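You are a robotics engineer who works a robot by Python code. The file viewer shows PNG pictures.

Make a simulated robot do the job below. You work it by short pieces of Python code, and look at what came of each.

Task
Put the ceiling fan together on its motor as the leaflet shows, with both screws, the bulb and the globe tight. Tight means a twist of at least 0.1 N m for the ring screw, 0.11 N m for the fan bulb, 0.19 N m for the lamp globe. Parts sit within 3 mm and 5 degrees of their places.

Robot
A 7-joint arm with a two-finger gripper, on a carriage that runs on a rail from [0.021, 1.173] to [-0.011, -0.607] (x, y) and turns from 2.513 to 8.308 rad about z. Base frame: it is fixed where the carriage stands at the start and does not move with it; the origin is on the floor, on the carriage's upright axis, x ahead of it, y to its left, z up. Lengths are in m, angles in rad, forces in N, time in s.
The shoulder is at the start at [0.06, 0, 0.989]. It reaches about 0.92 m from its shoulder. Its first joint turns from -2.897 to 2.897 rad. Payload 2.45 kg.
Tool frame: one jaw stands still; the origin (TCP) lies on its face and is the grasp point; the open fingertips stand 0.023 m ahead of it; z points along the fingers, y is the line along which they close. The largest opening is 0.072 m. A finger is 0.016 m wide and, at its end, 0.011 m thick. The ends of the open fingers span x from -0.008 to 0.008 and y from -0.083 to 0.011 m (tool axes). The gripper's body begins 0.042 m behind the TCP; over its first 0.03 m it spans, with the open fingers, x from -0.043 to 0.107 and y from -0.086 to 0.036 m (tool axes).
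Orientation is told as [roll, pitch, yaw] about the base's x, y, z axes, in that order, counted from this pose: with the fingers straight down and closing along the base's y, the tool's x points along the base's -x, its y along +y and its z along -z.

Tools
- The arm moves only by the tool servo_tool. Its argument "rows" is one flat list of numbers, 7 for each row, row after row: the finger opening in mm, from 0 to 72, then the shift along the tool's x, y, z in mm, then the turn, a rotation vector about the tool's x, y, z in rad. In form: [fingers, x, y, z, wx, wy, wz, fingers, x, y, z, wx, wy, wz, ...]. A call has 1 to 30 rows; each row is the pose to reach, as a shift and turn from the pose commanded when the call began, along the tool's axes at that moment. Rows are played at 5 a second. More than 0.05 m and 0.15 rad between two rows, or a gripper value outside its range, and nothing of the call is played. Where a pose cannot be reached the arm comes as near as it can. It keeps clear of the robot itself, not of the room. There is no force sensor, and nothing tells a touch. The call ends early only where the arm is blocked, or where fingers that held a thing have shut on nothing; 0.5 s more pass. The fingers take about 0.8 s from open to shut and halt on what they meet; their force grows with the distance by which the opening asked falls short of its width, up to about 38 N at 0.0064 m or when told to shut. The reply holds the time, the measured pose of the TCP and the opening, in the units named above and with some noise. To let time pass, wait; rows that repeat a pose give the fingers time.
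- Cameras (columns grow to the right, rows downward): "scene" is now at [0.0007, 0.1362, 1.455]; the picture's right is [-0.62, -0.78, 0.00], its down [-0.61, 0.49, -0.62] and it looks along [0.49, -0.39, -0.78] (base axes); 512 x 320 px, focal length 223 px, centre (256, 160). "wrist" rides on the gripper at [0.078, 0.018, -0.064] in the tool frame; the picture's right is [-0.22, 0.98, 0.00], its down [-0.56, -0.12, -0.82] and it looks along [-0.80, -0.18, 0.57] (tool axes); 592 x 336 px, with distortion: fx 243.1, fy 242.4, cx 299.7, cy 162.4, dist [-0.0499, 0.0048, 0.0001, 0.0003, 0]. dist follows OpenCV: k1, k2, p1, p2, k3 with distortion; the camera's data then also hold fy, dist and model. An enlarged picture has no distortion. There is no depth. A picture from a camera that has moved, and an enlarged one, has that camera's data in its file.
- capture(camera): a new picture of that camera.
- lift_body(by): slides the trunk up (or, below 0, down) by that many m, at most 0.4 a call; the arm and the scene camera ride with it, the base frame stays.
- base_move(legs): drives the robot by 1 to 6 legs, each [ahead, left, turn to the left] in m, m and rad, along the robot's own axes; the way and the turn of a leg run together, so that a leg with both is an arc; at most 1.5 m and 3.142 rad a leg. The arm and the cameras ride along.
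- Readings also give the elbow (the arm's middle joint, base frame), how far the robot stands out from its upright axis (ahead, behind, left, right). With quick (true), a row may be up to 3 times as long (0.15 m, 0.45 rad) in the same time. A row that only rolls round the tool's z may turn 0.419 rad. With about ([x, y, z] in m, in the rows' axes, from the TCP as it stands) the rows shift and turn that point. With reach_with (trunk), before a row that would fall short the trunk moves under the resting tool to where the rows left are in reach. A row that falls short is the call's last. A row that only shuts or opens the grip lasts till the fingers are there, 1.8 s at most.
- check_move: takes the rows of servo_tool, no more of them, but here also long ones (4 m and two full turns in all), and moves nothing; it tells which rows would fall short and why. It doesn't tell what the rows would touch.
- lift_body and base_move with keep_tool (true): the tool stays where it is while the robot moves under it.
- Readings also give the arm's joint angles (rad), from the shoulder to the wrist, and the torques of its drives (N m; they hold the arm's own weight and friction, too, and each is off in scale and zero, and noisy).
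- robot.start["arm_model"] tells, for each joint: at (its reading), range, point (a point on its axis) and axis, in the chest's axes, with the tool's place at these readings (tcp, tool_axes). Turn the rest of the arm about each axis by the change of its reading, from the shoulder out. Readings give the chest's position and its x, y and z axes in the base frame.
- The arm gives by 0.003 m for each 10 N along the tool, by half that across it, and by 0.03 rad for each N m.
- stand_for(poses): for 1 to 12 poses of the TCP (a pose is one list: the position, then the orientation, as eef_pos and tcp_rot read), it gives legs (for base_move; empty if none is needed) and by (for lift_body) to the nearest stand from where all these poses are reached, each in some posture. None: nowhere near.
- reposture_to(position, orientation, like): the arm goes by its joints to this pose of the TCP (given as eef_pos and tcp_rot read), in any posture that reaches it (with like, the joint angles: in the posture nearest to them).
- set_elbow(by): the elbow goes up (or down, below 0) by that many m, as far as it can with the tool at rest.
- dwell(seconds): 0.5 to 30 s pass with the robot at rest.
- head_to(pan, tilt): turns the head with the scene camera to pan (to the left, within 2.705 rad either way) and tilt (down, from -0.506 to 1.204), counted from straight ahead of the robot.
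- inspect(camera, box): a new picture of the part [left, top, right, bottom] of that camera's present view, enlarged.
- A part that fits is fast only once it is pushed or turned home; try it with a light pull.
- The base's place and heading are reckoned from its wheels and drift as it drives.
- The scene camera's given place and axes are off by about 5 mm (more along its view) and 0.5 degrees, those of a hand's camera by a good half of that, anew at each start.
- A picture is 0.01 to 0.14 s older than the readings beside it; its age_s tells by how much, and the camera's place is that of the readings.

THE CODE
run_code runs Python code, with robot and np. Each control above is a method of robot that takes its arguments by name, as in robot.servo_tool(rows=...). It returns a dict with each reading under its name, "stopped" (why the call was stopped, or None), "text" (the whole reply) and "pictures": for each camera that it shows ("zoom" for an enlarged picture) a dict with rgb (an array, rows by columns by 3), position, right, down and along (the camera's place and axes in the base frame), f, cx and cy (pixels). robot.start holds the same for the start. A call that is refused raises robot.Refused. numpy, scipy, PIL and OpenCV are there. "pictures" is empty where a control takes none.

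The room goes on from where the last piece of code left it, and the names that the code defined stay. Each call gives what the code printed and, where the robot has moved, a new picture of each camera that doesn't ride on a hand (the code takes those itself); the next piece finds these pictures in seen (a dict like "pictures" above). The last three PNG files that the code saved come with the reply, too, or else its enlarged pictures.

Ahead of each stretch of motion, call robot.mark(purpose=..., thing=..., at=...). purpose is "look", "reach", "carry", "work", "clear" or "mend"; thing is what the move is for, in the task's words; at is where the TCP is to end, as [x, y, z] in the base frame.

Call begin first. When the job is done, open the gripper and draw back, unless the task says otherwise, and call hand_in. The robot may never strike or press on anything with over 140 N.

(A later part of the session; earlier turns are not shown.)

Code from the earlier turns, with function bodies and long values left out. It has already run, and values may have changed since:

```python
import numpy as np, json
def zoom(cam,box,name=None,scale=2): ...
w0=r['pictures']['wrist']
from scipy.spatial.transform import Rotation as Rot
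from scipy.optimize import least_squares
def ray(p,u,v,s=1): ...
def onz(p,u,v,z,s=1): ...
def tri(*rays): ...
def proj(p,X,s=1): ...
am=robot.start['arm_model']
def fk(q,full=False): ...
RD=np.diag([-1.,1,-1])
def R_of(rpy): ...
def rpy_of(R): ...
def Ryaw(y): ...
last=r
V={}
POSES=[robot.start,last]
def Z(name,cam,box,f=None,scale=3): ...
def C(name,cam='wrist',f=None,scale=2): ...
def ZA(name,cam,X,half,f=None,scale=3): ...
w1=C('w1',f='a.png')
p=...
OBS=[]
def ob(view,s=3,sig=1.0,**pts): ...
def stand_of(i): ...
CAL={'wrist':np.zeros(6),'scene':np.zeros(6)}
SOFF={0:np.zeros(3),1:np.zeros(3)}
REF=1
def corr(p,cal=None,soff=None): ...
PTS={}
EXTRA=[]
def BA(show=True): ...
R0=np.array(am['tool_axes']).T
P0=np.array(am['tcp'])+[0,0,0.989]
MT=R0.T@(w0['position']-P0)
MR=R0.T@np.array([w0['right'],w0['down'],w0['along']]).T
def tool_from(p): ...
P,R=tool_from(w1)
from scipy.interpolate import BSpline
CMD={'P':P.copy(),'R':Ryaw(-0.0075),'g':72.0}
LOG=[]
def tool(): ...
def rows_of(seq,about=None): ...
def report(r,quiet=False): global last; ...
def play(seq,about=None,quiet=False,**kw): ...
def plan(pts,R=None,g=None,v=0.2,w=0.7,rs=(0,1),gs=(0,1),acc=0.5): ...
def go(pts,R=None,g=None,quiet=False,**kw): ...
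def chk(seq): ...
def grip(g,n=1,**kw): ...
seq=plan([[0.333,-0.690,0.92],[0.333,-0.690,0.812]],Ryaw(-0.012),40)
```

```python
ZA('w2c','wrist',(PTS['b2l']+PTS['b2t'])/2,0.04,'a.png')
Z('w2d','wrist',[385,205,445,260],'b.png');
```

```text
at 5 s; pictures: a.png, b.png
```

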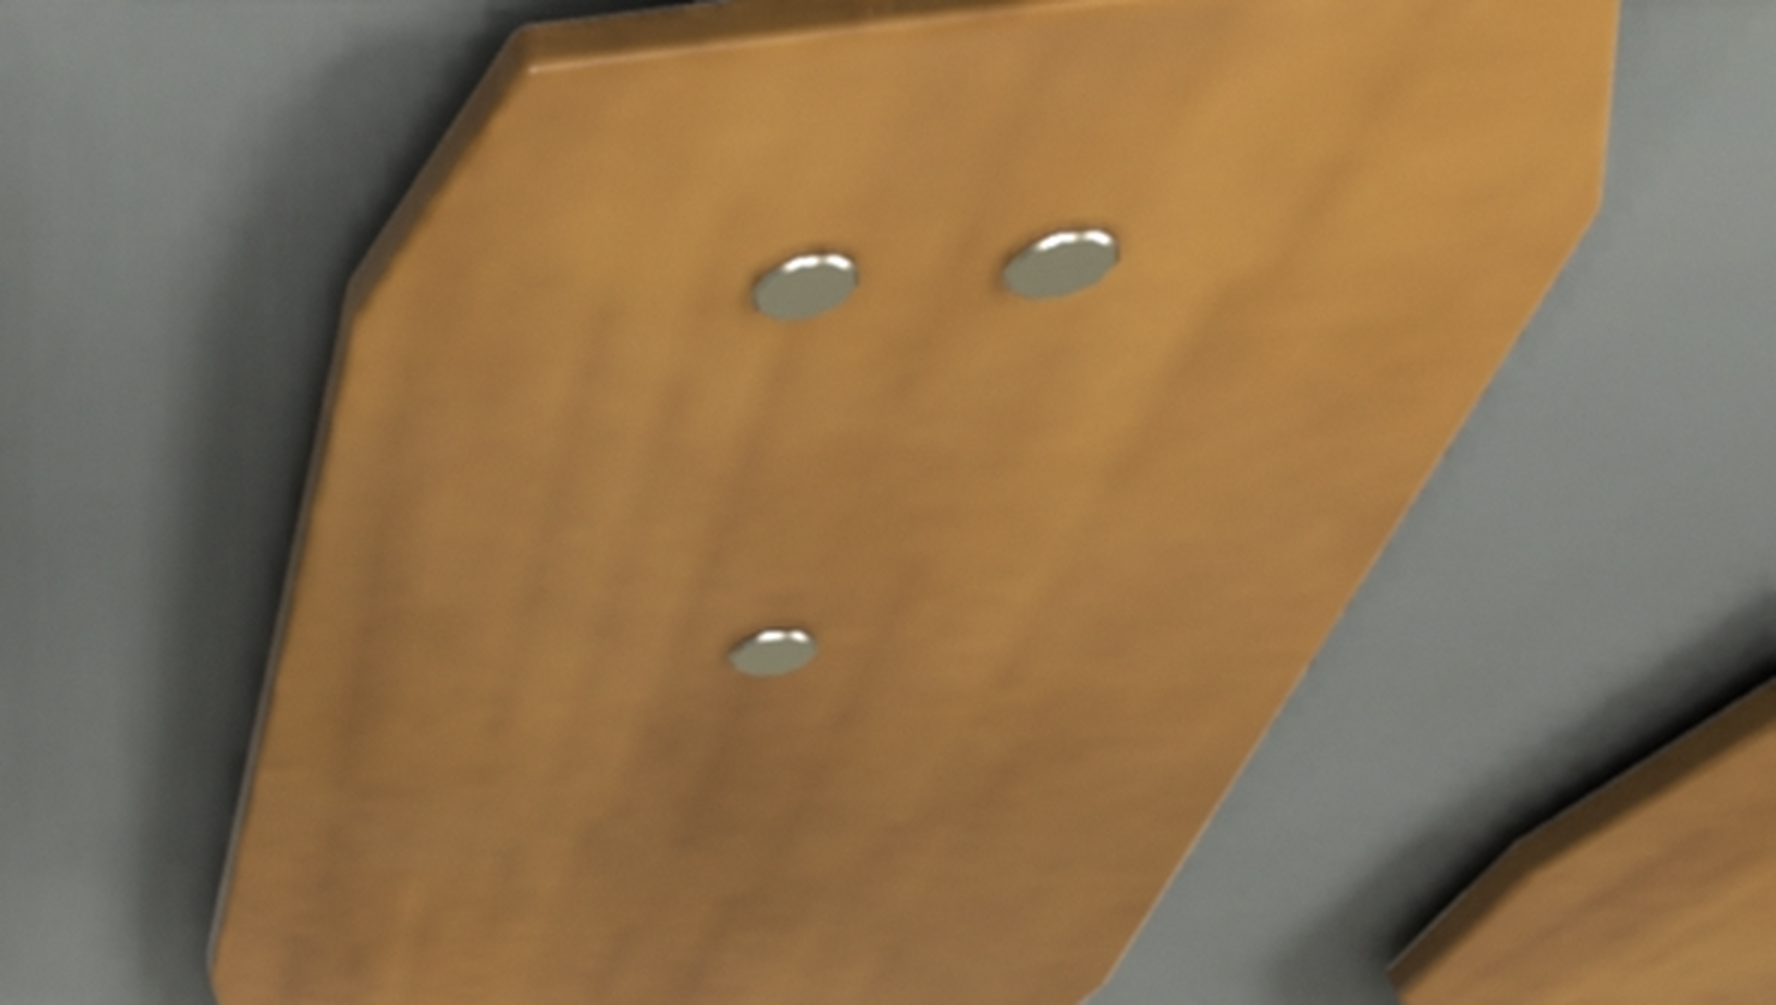

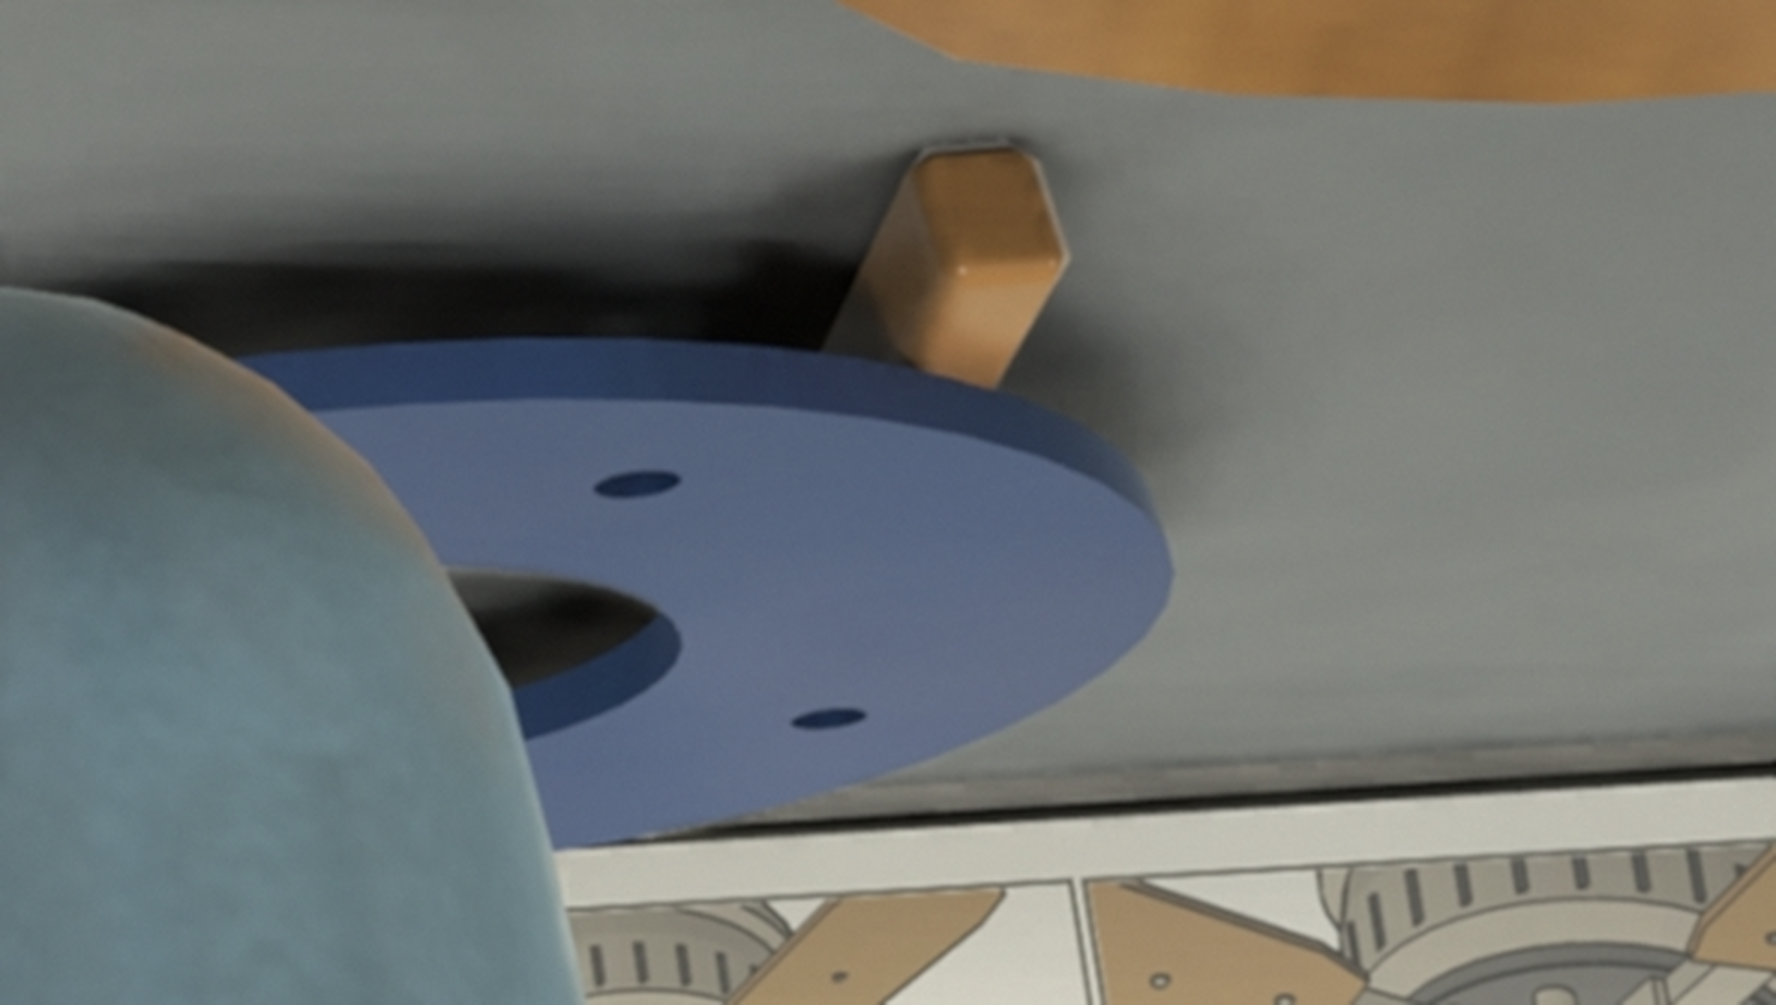

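```python
ob('w2c',sig=2,b2r=(806,286),b2l=(1061,263),b2t=(773,651))
ob('w2d',sig=2,h1=(637,484),h4=(828,718))
ob('w2b',sig=1.5,b3r=(754,486))
ob('w2a',sig=3,b3c1=(697,552),b3c2=(1424,398),b3c3=(604,328),b3c4=(1385,150))
ob('w1a',sig=2,b3c1=(407,396),b3c2=(583,359),b3c3=(399,349),b3c4=(580,314))
OBS[:]=[o for o in OBS if not(o[0]=='wb2' and o[1]=='b3h')]
Pf,Rf=tool_from(w1)
EXTRA.append(lambda c,P:np.concatenate([(proj(corr(V['f1'],c,{0:np.zeros(3),1:np.zeros(3)}),Pf+Rf@[.008,0,.023],3)[0]-[767,98])/10,(proj(corr(V['f2'],c,{0:np.zeros(3),1:np.zeros(3)}),Pf+Rf@[0,-.0723,.023],3)[0]-[1120,148])/10]))
BA()
p=corr(V['w2a'])
zt=PTS['b3c1'][2]
for uv in [(768,295),(1195,188),(470,25)]: print(onz(p,*uv,zt,3))
c=onz(p,768,295,zt,3)
for h in (0.018,0.02,0.022,0.024): print(h,proj(p,c-[0,0,h],3))
```

```text
Traceback (most recent call last):
  File "code18", line 9, in <module>
    BA()
    ~~^^
  File "code13", line 52, in BA
    sol=least_squares(res,x0,loss='soft_l1',x_scale=1e-3)
  File "code13", line 49, in res
    for f in EXTRA: out.append(np.atleast_1d(f(cal,{n:P[i] for n,i in idx.items()})))
                                             ~^^^^^^^^^^^^^^^^^^^^^^^^^^^^^^^^^^^^^
  File "code13", line 64, in <lambda>
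    EXTRA.append(lambda c,P:np.array([P['h1'][2]-P['h3'][2],P['h2'][2]-P['h4'][2],P['b1t'][2]-P['b4t'][2],P['b1t'][2]-P['b3t'][2],P['b1t'][2]-P['b2t'][2],P['b1h'][2]-P['b3h'][2],P['sA'][2]-P['sB'][2],P['postA'][2]-P['postB'][2]])/0.0002)
                                                                                                                                                                      ~^^^^^^^
KeyError: 'b3h'
at 5 s; pictures: none, as the robot has not moved
```

```python
EXTRA[0]=lambda c,P:np.array([P['h1'][2]-P['h3'][2],P['h2'][2]-P['h4'][2],P['b1t'][2]-P['b4t'][2],P['b1t'][2]-P['b3t'][2],P['b1t'][2]-P['b2t'][2],P['sA'][2]-P['sB'][2],P['postA'][2]-P['postB'][2]])/0.0002
BA()
p=corr(V['w2a'])
zt=PTS['b3c1'][2]
for uv in [(768,295),(1195,188),(470,25)]: print(onz(p,*uv,zt,3))
c=onz(p,768,295,zt,3)
for h in (0.018,0.02,0.022,0.024): print(h,proj(p,c-[0,0,h],3))
```

```text
wrist [-0.6855  0.1766 -1.2742  1.723   8.464  -5.8905] sd [0.6215 0.574  1.5659 0.7355 1.0406 1.4377]
scene [ 0.1324  3.14   -4.0641  7.5054 -3.4917 -7.1918] sd [1.6342 1.7046 1.8834 1.6159 1.8194 1.7628]
{1: array([0., 0., 0.]), 0: array([-0.0029, -0.0013,  0.0035])} rms 0.8427020494795483
  big zs sA [-0.0785  3.3194]
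b1h [ 0.3229 -0.3943  0.7579] [1.2396 0.9857 1.4687]
b1l [ 0.4083 -0.3964  0.7556] [1.2828 1.0166 1.45  ]
b1r [ 0.4066 -0.4123  0.7529] [1.2824 1.0041 1.4587]
b1t [ 0.4567 -0.4099  0.7557] [1.3345 1.1645 1.3101]
b2h [ 0.3045 -0.5848  0.7598] [1.1872 0.8593 1.4482]
b2l [ 0.3888 -0.5693  0.7571] [1.158  0.8974 1.3089]
b2r [ 0.3902 -0.585   0.7545] [1.1777 0.8835 1.3249]
b2t [ 0.4392 -0.5723  0.7557] [1.2134 0.9048 1.2985]
b3c1 [ 0.3056 -0.7157  0.7609] [1.3064 0.9526 2.0282]
b3c2 [ 0.3053 -0.6854  0.7622] [2.0406 0.8475 3.8078]
b3c3 [ 0.297 -0.716  0.76 ] [1.2202 0.9412 1.9709]
b3c4 [ 0.2967 -0.6851  0.7617] [1.4954 0.8212 2.8466]
b3l [ 0.376  -0.6939  0.7586] [1.2843 0.8693 1.4712]
b3r [ 0.376  -0.7097  0.7559] [1.2929 0.8298 1.4306]
b3t [ 0.4266 -0.7025  0.7557] [1.3559 0.9746 1.3266]
b4h [ 0.422  -0.8525  0.7596] [1.8395 1.1828 2.0101]
b4l [ 0.5035 -0.8334  0.7594] [2.005  1.1901 1.9967]
b4r [ 0.5051 -0.8491  0.7565] [2.0484 1.2308 2.034 ]
b4t [ 0.5567 -0.8361  0.7557] [1.7273 1.3231 1.3245]
db [0.5735 0.1552 0.7346] [1.8842 1.7106 1.5333]
dc [0.5744 0.1554 0.8032] [1.8824 1.7473 1.5602]
dh [0.5991 0.2135 0.8036] [1.9515 1.818  1.4747]
h1 [ 0.6274 -0.6029  0.7553] [1.3548 1.0284 1.2684]
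h2 [ 0.6548 -0.679   0.7551] [1.3735 1.036  1.2769]
h3 [ 0.7303 -0.6521  0.7552] [1.4743 1.1241 1.2801]
h4 [ 0.7033 -0.5761  0.7551] [1.4272 1.1194 1.2682]
pin1 [ 0.5352 -0.1288  0.8642] [1.5617 1.3756 1.4125]
pin2 [ 0.5342 -0.2434  0.8645] [1.3653 1.257  1.3404]
postA [ 0.4773 -0.1852  0.8551] [1.4433 1.264  1.3457]
postB [ 0.5921 -0.1866  0.8551] [1.4342 1.3553 1.3469]
sA [ 0.2891 -0.03    0.7554] [1.6051 1.2923 1.4297]
sB [0.3364 0.0587 0.7552] [1.7308 1.4167 1.4301]
sock [ 0.5342 -0.1856  0.8806] [1.5303 1.3273 1.386 ]
[ 0.2969 -0.7091  0.7609]
[ 0.2967 -0.6923  0.7609]
[ 0.2861 -0.7159  0.7609]
0.018 [[821.1389  86.7973]]
0.02 [[826.4694  65.921 ]]
0.022 [[831.6987  45.4409]]
0.024 [[836.8297  25.3459]]
at 5 s; pictures: none, as the robot has not moved
```

```python
def err():
    r,Pm,Rm,Pc,Rc=LOG[-1];return Pm-Pc,Rm@Rc.T
def gom(pts,R=None,g=None,e=None,**kw):
    """goals in measured coordinates"""
    dp,dR=err() if e is None else e
    if np.ndim(pts)==1: pts=[pts]
    if R is not None and np.shape(R)==(3,3): R=dR.T@R
    return go([np.array(p)-dp for p in pts],R,g,**kw)
Rg=R_of([0,0.03,-0.014]);H=np.array([0.2913,-0.7006,0.7607])
T=H-Rg@[0.002,-0.0178,0.007]
robot.mark(purpose='reach',thing='fan blade',at=T.tolist())
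gom([T+[0,0,0.04],T+[0,0,0.022],T],Rg,v=0.08)
C('w3',f='a.png');ZA('w3a','wrist',H-[0,0,0.005],0.028,'b.png');
```

```text
t 7.1 stopped None P [ 0.2951 -0.68    0.7697] rpy [-0.0005  0.0254 -0.0157] g 0.0402 
  err mm [-1.15    0.7972  1.6268] rot [-0.0005 -0.0065  0.0043] 
  q [1.004, 0.771, 0.066, 2.117, -0.333, 0.323, -0.784] tau [1.04, -20.49, 0.74, -5.01, 0.05, -0.18, 0.36]
at 7 s; pictures: scene, a.png, b.png
```

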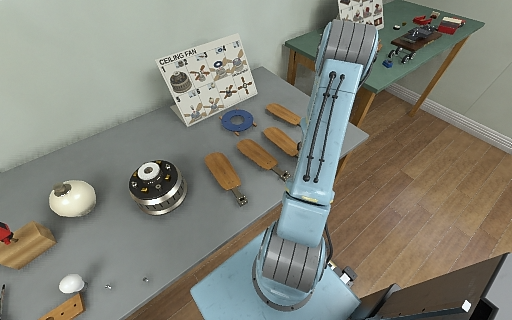

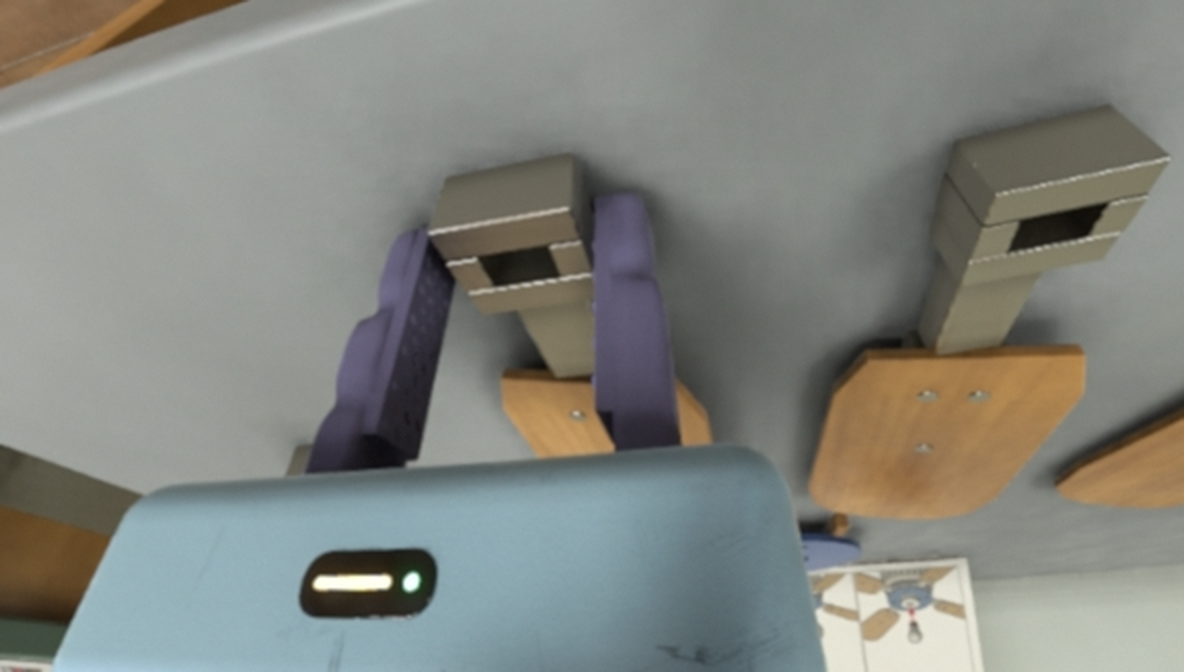

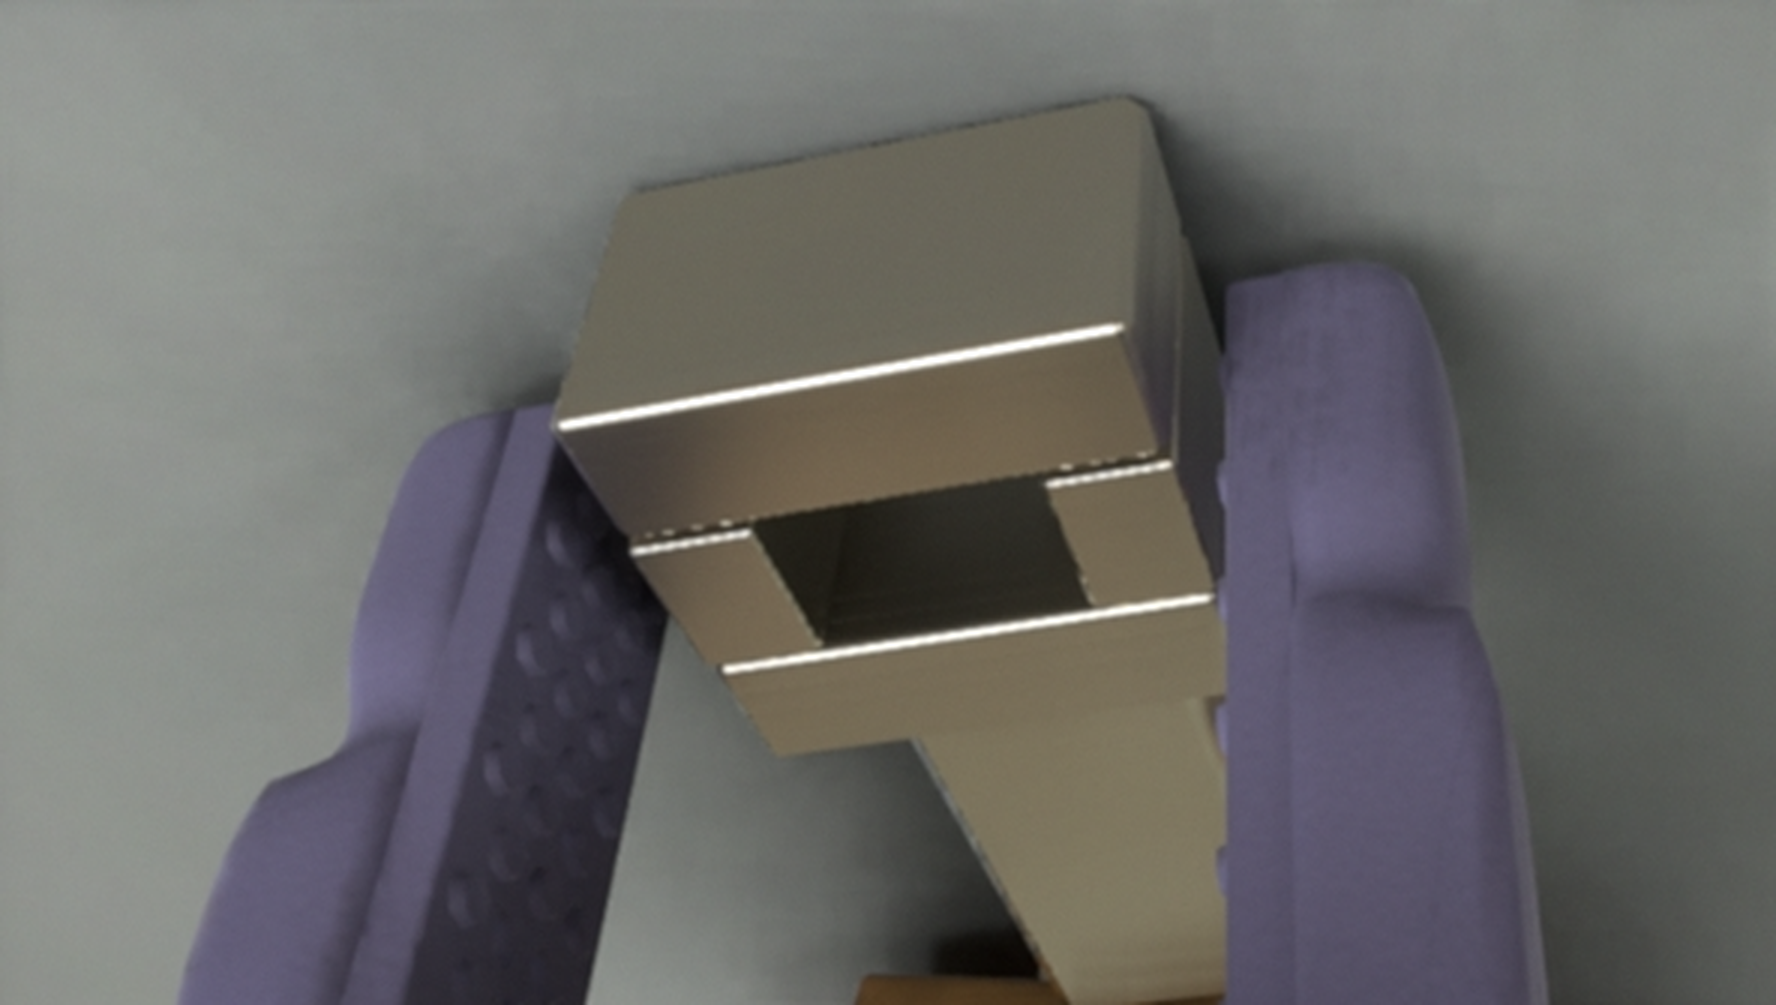

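```python
ob('w3',s=2,sig=1,b2r=(927,396.5),b2l=(979,395.5),b2t=(924,448.5),b3r=(576.5,415),b2h=(1058,227))
ob('w3a',sig=3,b3c1=(778,758),b3c3=(717,664))
BA(False)
def blockpt(k,d):
    L,W,hl,hw,Hh=d;m={'L':L,'l':-L,'h':hl,'g':-hl};n={'W':W,'w':-W,'H':hw,'G':-hw}
    return np.array([m[k[0]],n[k[1]],-Hh if k[2:]=='b' else 0])
bo=[('w3a',{'lw':(552,430),'lW':(1130,328),'lwb':(627,192),'lWb':(1142,93),'Lw':(778,758),'gG':(748,523),'gH':(1040,474),'hG':(824,648),'hH':(1096,608)}),
('w2a',{'Lw':(697,552),'LW':(1424,398),'hw':(604,328),'hW':(1385,150),'hG':(768,295),'hH':(1195,188),'gw':(470,25),'hGb':(823,72)})]
def res(x):
    R=Rot.from_euler('xyz',x[3:6]).as_matrix()
    return np.concatenate([(proj(corr(V[v]),x[:3]+R@blockpt(k,x[6:]),3)[0]-uv) for v,d in bo for k,uv in d.items()])
s=least_squares(res,[*H,0,0.03,-0.014,.014,.015,.0055,.008,.02],x_scale=1e-3);print(s.x,np.sqrt(np.mean(s.fun**2)))
BD=s.x[6:].copy();Pm,Rm=tool();print('hole in tool',Rm.T@(s.x[:3]-Pm))
for k in ('b3r','b3l','b3t','b2h','b2t','db'): print(k,PTS[k])
```

```text
wrist [-0.6366  0.4069 -1.031   2.977   7.3945 -3.3206] sd [0.6158 0.5937 1.5427 0.6875 0.9933 1.5358]
scene [-0.3532  1.3823 -2.9011  6.1414 -2.2644 -4.9065] sd [1.6369 1.6643 1.7789 1.577  1.7753 1.8134]
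{1: array([0., 0., 0.]), 0: array([-0.0019, -0.0021,  0.0038])} rms 1.206046465842946
  big w1a b2h [ 3.3932 -2.0605]
  big zs sA [0.0117 3.0596]
  big w3 b2r [-4.4512 -0.3902]
  big w3 b2l [-5.1764 -0.0075]
  big w3 b2t [-3.7352 -0.5075]
  big w3 b3r [-3.6945  0.8482]
  big w3a b3c1 [-6.4165 -0.0345]
  big w3a b3c3 [-6.7395 -0.0842]
[ 0.2928 -0.7001  0.7589 -0.039  -0.0466 -0.0418  0.0137  0.0155  0.005   0.0085  0.022 ] 13.198719546477918
hole in tool [ 0.0017 -0.0201  0.0108]
b3r [ 0.3761 -0.7098  0.7556]
b3l [ 0.3758 -0.694   0.7588]
b3t [ 0.4259 -0.7027  0.7563]
b2h [ 0.3037 -0.5844  0.7612]
b2t [ 0.439  -0.5727  0.7562]
db [0.5747 0.153  0.736 ]
at 7 s; pictures: none, as the robot has not moved
```

```python
for r,Pm,Rm,Pc,Rc in LOG:
    Pk,Rk=fk(np.array(r['joint angles']));Rb=Rot.from_rotvec([0,0,-0.0077]).as_matrix()
    print(np.array(r['eef_pos']),r['tcp_rot'],'| cam',Pm,rpy_of(Rm),'| fk',Rb@Pk+[-0.006,-0.33,0.989],rpy_of(Rb@Rk),'| cmd',Pc,rpy_of(Rc),r['chest position'],r['chest axes'][0])
for v,d in bo:
    def res(x):
        R=Rot.from_euler('xyz',x[3:6]).as_matrix();dd=[x[6],0.0155,*x[7:]]
        return np.concatenate([(proj(corr(V[v]),x[:3]+R@blockpt(k,dd),3)[0]-uv) for k,uv in d.items()]+[(x[6:]-[.014,.0055,.008,.02])/0.001])
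    s=least_squares(res,[*H,0,0.03,-0.014,.014,.0055,.008,.02],x_scale=1e-3);print(v,s.x,np.sqrt(np.mean(s.fun**2)))
print(ray(V['w3'],429,234,2)[1],ray(V['w3a'],552,430,3)[1])
print(seen['scene']['position'],V['s1b']['position'],seen['scene']['along'],V['s1b']['along'])
```

```text
[ 0.3302 -0.6929  0.8112] [0.002, 0.0, -0.009] | cam [ 0.3305 -0.692   0.8115] [ 0.0001 -0.0019 -0.006 ] | fk [ 0.3306 -0.6916  0.8108] [ 0.0001  0.0001 -0.0083] | cmd [ 0.333 -0.69   0.812] [ 0.     0.    -0.012] [-0.0061, -0.3316, 0.989] [1.0, -0.0076, 0.0]
[ 0.2951 -0.6827  0.7675] [0.0, 0.028, -0.015] | cam [ 0.2951 -0.68    0.7697] [-0.0005  0.0254 -0.0157] | fk [ 0.2948 -0.6816  0.7683] [-0.0001  0.028  -0.0183] | cmd [ 0.2962 -0.6808  0.7681] [-0.0001  0.0319 -0.02  ] [-0.0062, -0.3316, 0.989] [1.0, -0.0077, 0.0]
w3a [ 0.2919 -0.6984  0.7603 -0.0002 -0.0022 -0.0068  0.0141  0.0054  0.0084  0.0199] 1.8219171590425187
w2a [ 0.2924 -0.701   0.7591  0.0136  0.0244 -0.006   0.0146  0.0054  0.0085  0.0182] 2.3448056592065334
[ 0.5463 -0.4729 -0.6913] [ 0.5459 -0.475  -0.6901]
[-0.0046 -0.1948  1.455 ] [-0.0047 -0.1943  1.455 ] [ 0.4826 -0.3905 -0.784 ] [ 0.4826 -0.3904 -0.784 ]
at 7 s; pictures: none, as the robot has not moved
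```

```python
PERR={}
def corr(p,cal=None,soff=None,pe=None):
    cal=CAL if cal is None else cal;soff=SOFF if soff is None else soff;pe=PERR if pe is None else pe
    c=cal[p['cam']]+pe.get((p['cam'],p['pose']),0);R=np.array([p['right'],p['down'],p['along']]).T
    pos=np.array(p['position'])+R@c[:3];R=R@Rot.from_rotvec(c[3:]).as_matrix()
    s=soff[stand_of(p['pose'])];Rz=Rot.from_rotvec([0,0,s[2]]).as_matrix()
    pos=Rz@pos+[s[0],s[1],0];R=Rz@R
    q=dict(p);q.update(position=pos,right=R[:,0],down=R[:,1],along=R[:,2])
    if 'dist' in p: q['cx']=p['cx']+0.5;q['cy']=p['cy']+0.5
    return q
def intool(p,cal=None):
    c=(CAL if cal is None else cal)['wrist'];R=Rot.from_matrix(MR).as_matrix();pos=MT+R@c[:3];R=R@Rot.from_rotvec(c[3:]).as_matrix()
    q=dict(p);q.update(position=pos,right=R[:,0],down=R[:,1],along=R[:,2])
    if 'dist' in p: q['cx']=p['cx']+0.5;q['cy']=p['cy']+0.5
    return q
EXTRA[1]=lambda c,P:np.concatenate([(proj(intool(V['f1'],c),[.008,0,.023],3)[0]-[767,98])/8,(proj(intool(V['f2'],c),[0,-.0723,.023],3)[0]-[1120,148])/8])
def BA(show=True):
    names=sorted({o[1] for o in OBS});names=[n for n in names if len({(V[o[0]]['cam'],V[o[0]]['pose']) for o in OBS if o[1]==n})>1]
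    for n in names:
        if n not in PTS: PTS[n]=tri(*[ray(corr(V[o[0]]),o[2],o[3]) for o in OBS if o[1]==n])[0]
    ss=[s for s in SOFF if s!=REF];idx={n:i for i,n in enumerate(names)}
    byv={}
    for o in OBS:
        if o[1] in idx: byv.setdefault(o[0],[]).append(o)
    ps=sorted({(V[v]['cam'],V[v]['pose']) for v in byv});n0=12+3*len(ss);n1=n0+6*len(ps)
    def unpack(x):
        cal={'wrist':x[:6],'scene':x[6:12]};so={REF:np.zeros(3)}
        for i,s in enumerate(ss): so[s]=x[12+3*i:15+3*i]
        return cal,so,{k:x[n0+6*i:n0+6*i+6] for i,k in enumerate(ps)},x[n1:].reshape(-1,3)
    def res(x):
        cal,so,pe,P=unpack(x);out=[]
        for v,os_ in byv.items():
            uv=proj(corr(V[v],cal,so,pe),P[[idx[o[1]] for o in os_]])
            out.append(((uv-np.array([[o[2],o[3]] for o in os_]))/np.array([[o[4]*0.4] for o in os_])).ravel())
        out+= [cal['wrist']/[.003,.003,.004,.005,.005,.005],cal['scene']/[.005,.005,.008,.009,.009,.009]]+[so[s]/[.005,.005,.008] for s in ss]+[pe[k]/[.001,.001,.001,.002,.002,.002] for k in ps]
        for f in EXTRA: out.append(np.atleast_1d(f(cal,{n:P[i] for n,i in idx.items()})))
        return np.concatenate(out)
    x0=np.concatenate([CAL['wrist'],CAL['scene']]+[SOFF[s] for s in ss]+[PERR.get(k,np.zeros(6)) for k in ps]+[PTS[n] for n in names])
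    sol=least_squares(res,x0,loss='soft_l1',f_scale=2,x_scale=1e-3,max_nfev=15)
    cal,so,pe,P=unpack(sol.x);CAL.update(cal);SOFF.update(so);PERR.update(pe)
    for n,i in idx.items(): PTS[n]=P[i]
    sd=np.sqrt(np.diag(np.linalg.inv(sol.jac.T@sol.jac)))
    print('wrist',cal['wrist']*1e3,'sd',sd[:6]*1e3);print('scene',cal['scene']*1e3,'sd',sd[6:12]*1e3);print(so,'rms',np.sqrt(np.mean(sol.fun**2)))
    k=0
    for v,os_ in byv.items():
        for o in os_:
            e=sol.fun[k:k+2];k+=2
            if np.abs(e).max()>3: print('  big',v,o[1],e)
    if show:
        for k in ps: print(k,np.round(pe[k]*1e3,1))
        for n in names: print(n,PTS[n],np.round(sd[n1+3*idx[n]:][:3]*1e3,1))
BA()
```

```text
wrist [-0.5267  0.2866 -1.1489  0.7258  5.7364  2.2156] sd [0.5921 0.5502 1.3105 2.1876 3.0553 2.6081]
scene [-0.4503 -0.2671 -1.451   6.7969 -3.4864  0.9256] sd [2.4579 2.0601 2.6779 2.4384 2.9512 3.3205]
{1: array([0., 0., 0.]), 0: array([-0.001 , -0.0015,  0.0024])} rms 0.4898068600579546
('scene', 0) [ 0.3  0.  -0.4  0.4 -0.1  1.2]
('scene', 1) [-0.3 -0.   0.3 -0.1 -0.1 -1.2]
('wrist', 0) [ 0.1  0.3  0.2 -0.9  0.9  0.8]
('wrist', 1) [ 0.2 -0.8 -0.5  0.3 -0.1 -1. ]
('wrist', 2) [ 0.6  0.1  0.   0.8 -0.8  1.4]
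('wrist', 3) [-1.   0.3  0.3  0.   0.7 -0.4]
b1h [ 0.3251 -0.3941  0.7599] [1.7 1.3 1.5]
b1l [ 0.4104 -0.3969  0.7579] [1.8 1.4 1.6]
b1r [ 0.4086 -0.4126  0.755 ] [1.8 1.4 1.6]
b1t [ 0.4589 -0.4107  0.7568] [1.9 1.5 1.5]
b2h [ 0.3056 -0.584   0.7601] [1.3 1.  1.4]
b2l [ 0.39   -0.5693  0.7581] [1.4 1.1 1.5]
b2r [ 0.3914 -0.5849  0.7554] [1.4 1.1 1.5]
b2t [ 0.4402 -0.5727  0.7568] [1.5 1.2 1.5]
b3c1 [ 0.3059 -0.7149  0.7608] [1.2 1.  1.5]
b3c2 [ 0.3068 -0.6847  0.7601] [1.8 1.  3. ]
b3c3 [ 0.2972 -0.715   0.7602] [1.2 1.  1.5]
b3c4 [ 0.2978 -0.6843  0.7602] [1.5 1.  2.5]
b3l [ 0.3768 -0.6938  0.7582] [1.4 1.1 1.6]
b3r [ 0.3768 -0.7097  0.7553] [1.4 1.1 1.5]
b3t [ 0.4263 -0.7025  0.7568] [1.5 1.2 1.5]
b4h [ 0.4231 -0.8534  0.7575] [1.9 1.5 2. ]
b4l [ 0.5047 -0.8347  0.7579] [2.1 1.6 2. ]
b4r [ 0.5064 -0.8505  0.7548] [2.2 1.7 2. ]
b4t [ 0.5545 -0.8357  0.7568] [2.  1.8 1.5]
db [0.5786 0.1512 0.7413] [3.6 3.1 2.1]
dc [0.5792 0.1509 0.8096] [3.6 3.1 2. ]
dh [0.6042 0.2086 0.8103] [3.8 3.3 2. ]
h1 [ 0.628  -0.6046  0.7566] [2.  1.7 1.6]
h2 [ 0.6544 -0.6806  0.7565] [2.  1.8 1.7]
h3 [ 0.7303 -0.6544  0.7565] [2.3 2.  1.7]
h4 [ 0.7042 -0.5784  0.7565] [2.2 1.9 1.7]
pin1 [ 0.5381 -0.1319  0.8683] [2.7 2.2 1.6]
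pin2 [ 0.5364 -0.2459  0.8679] [2.3 2.  1.5]
postA [ 0.4803 -0.1876  0.8588] [2.4 2.  1.6]
postB [ 0.594  -0.1897  0.8587] [2.6 2.2 1.6]
sA [ 0.2942 -0.031   0.76  ] [2.8 2.2 1.8]
sB [0.3421 0.0573 0.76  ] [3.1 2.5 1.8]
sock [ 0.5368 -0.1885  0.8845] [2.5 2.1 1.6]
at 7 s; pictures: none, as the robot has not moved
```

```python
BD=np.array([.0141,.0155,.0054,.0084,.0199])*0.992
def pnp(p,model,obs,x0,s=3,fix=None):
    ks=list(obs);M=np.array([model(k) for k in ks]);U=np.array([obs[k] for k in ks],float)
    def res(x):
        R=Rot.from_rotvec(x[3:]).as_matrix()@x0[1]
        e=(proj(p,x[:3]+M@R.T,s)-U).ravel()
        return e if fix is None else np.concatenate([e,fix(x[:3],R)])
    so=least_squares(res,[*x0[0],0,0,0],x_scale=1e-3)
    return so.x[:3],Rot.from_rotvec(so.x[3:]).as_matrix()@x0[1],float(np.sqrt(np.mean(so.fun**2)))
h,Rh,e=pnp(intool(V['w3a']),lambda k:blockpt(k,BD),bo[0][1],([0,-.018,.01],RD));print(h,rpy_of(Rh),e)
Hc=CMD['P']+CMD['R']@h;print(Hc,Rot.from_matrix(CMD['R']@Rh).as_euler('xyz'))
Rg=Ryaw(-0.020);T=Hc-Rg@[0.002,-0.0156,0.006];print(T-CMD['P'])
seq=plan([T],Rg,v=0.03)+[(T,Rg,0)]
play(seq)
ZA('w4a','wrist',Hc-[0,0,0.005],0.028,'b.png');
```

```text
[ 0.0033 -0.0182  0.0088] [-0.0027 -0.0307 -0.0042] 2.026293529953122
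[ 0.2923 -0.6989  0.7594] [ 0.0028  0.0012 -0.0158]
[-0.0016 -0.0025 -0.0027]
t 8.6 stopped None P [ 0.2937 -0.6835  0.7672] rpy [-0.0027 -0.0021 -0.0215] g 0.0316 
  err mm [-0.9634 -0.2031  1.8302] rot [-0.0028 -0.002  -0.0015] 
  q [1.033, 0.777, 0.084, 2.124, -0.323, 0.286, -0.787] tau [1.06, -20.42, 1.21, -5.08, 0.08, -0.12, 0.31]
at 9 s; pictures: scene, b.png
```

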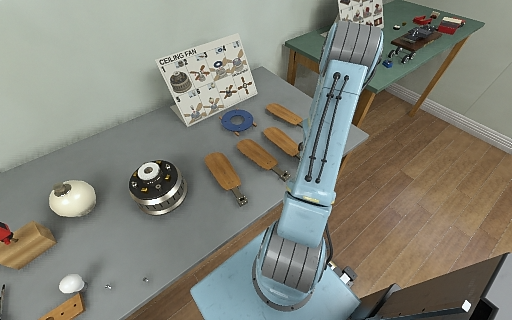

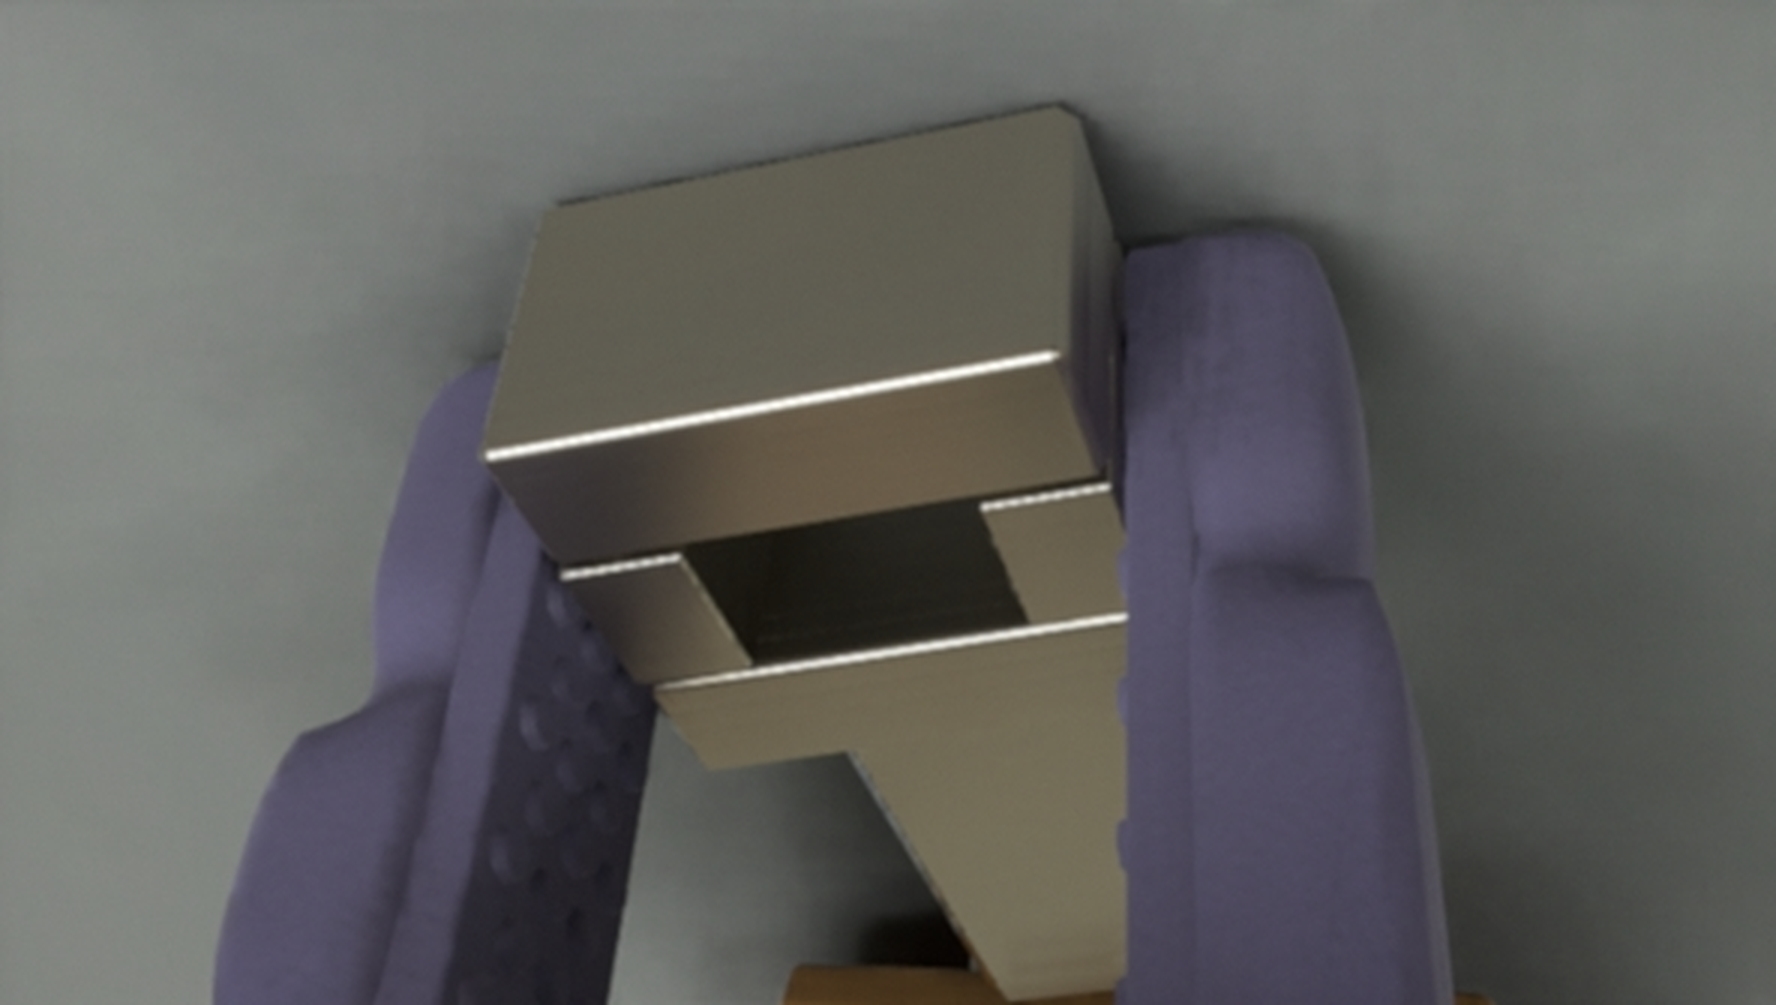

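```python
MC=np.array([0.537,-0.1887,0.0]);MY=-0.017
def lugpos(a,z,r=0.055): return MC+[r*np.cos(a+MY),r*np.sin(a+MY),z]
a=np.pi/4;Rg=Ryaw(a+MY);hb=np.array([0.002,-0.0155,0.026])
T=lugpos(a,0.892)-Rg@hb
P=CMD['P']
seq=plan([P+[0,0,0.13],[(P[0]+T[0])/2,(P[1]+T[1])/2,0.965],T+[0,0,0.045],T],Rg,rs=(0.1,0.92),v=0.21)
chk(seq)
robot.mark(purpose='carry',thing='fan blade',at=(T-[0,0,0.054]).tolist())
play(seq)
C('w5',f='a.png');Z('w5a','wrist',[200,60,320,165],'b.png');Z('w5b','wrist',[200,0,320,70],'c.png');
```

```text
20 every row is in reach
t 9.9 stopped stopped in row 5: the held thing left the tool; the commanded pose is now the measured one P [ 0.3193 -0.6351  0.8864] rpy [-0.0028 -0.0024  0.0679] g 0.0001 
  err mm [-247.8973 -497.1407  -31.5709] rot [-0.0016 -0.0034 -0.7005] 
  q [1.007, 0.471, 0.199, 2.183, -0.34, 0.579, -0.883] tau [1.46, -16.37, 1.24, -7.13, 0.02, 0.01, 0.32]
  >> stopped in row 5: the held thing left the tool; the commanded pose is now the measured one
at 10 s; pictures: scene, a.png, b.png, c.png
```

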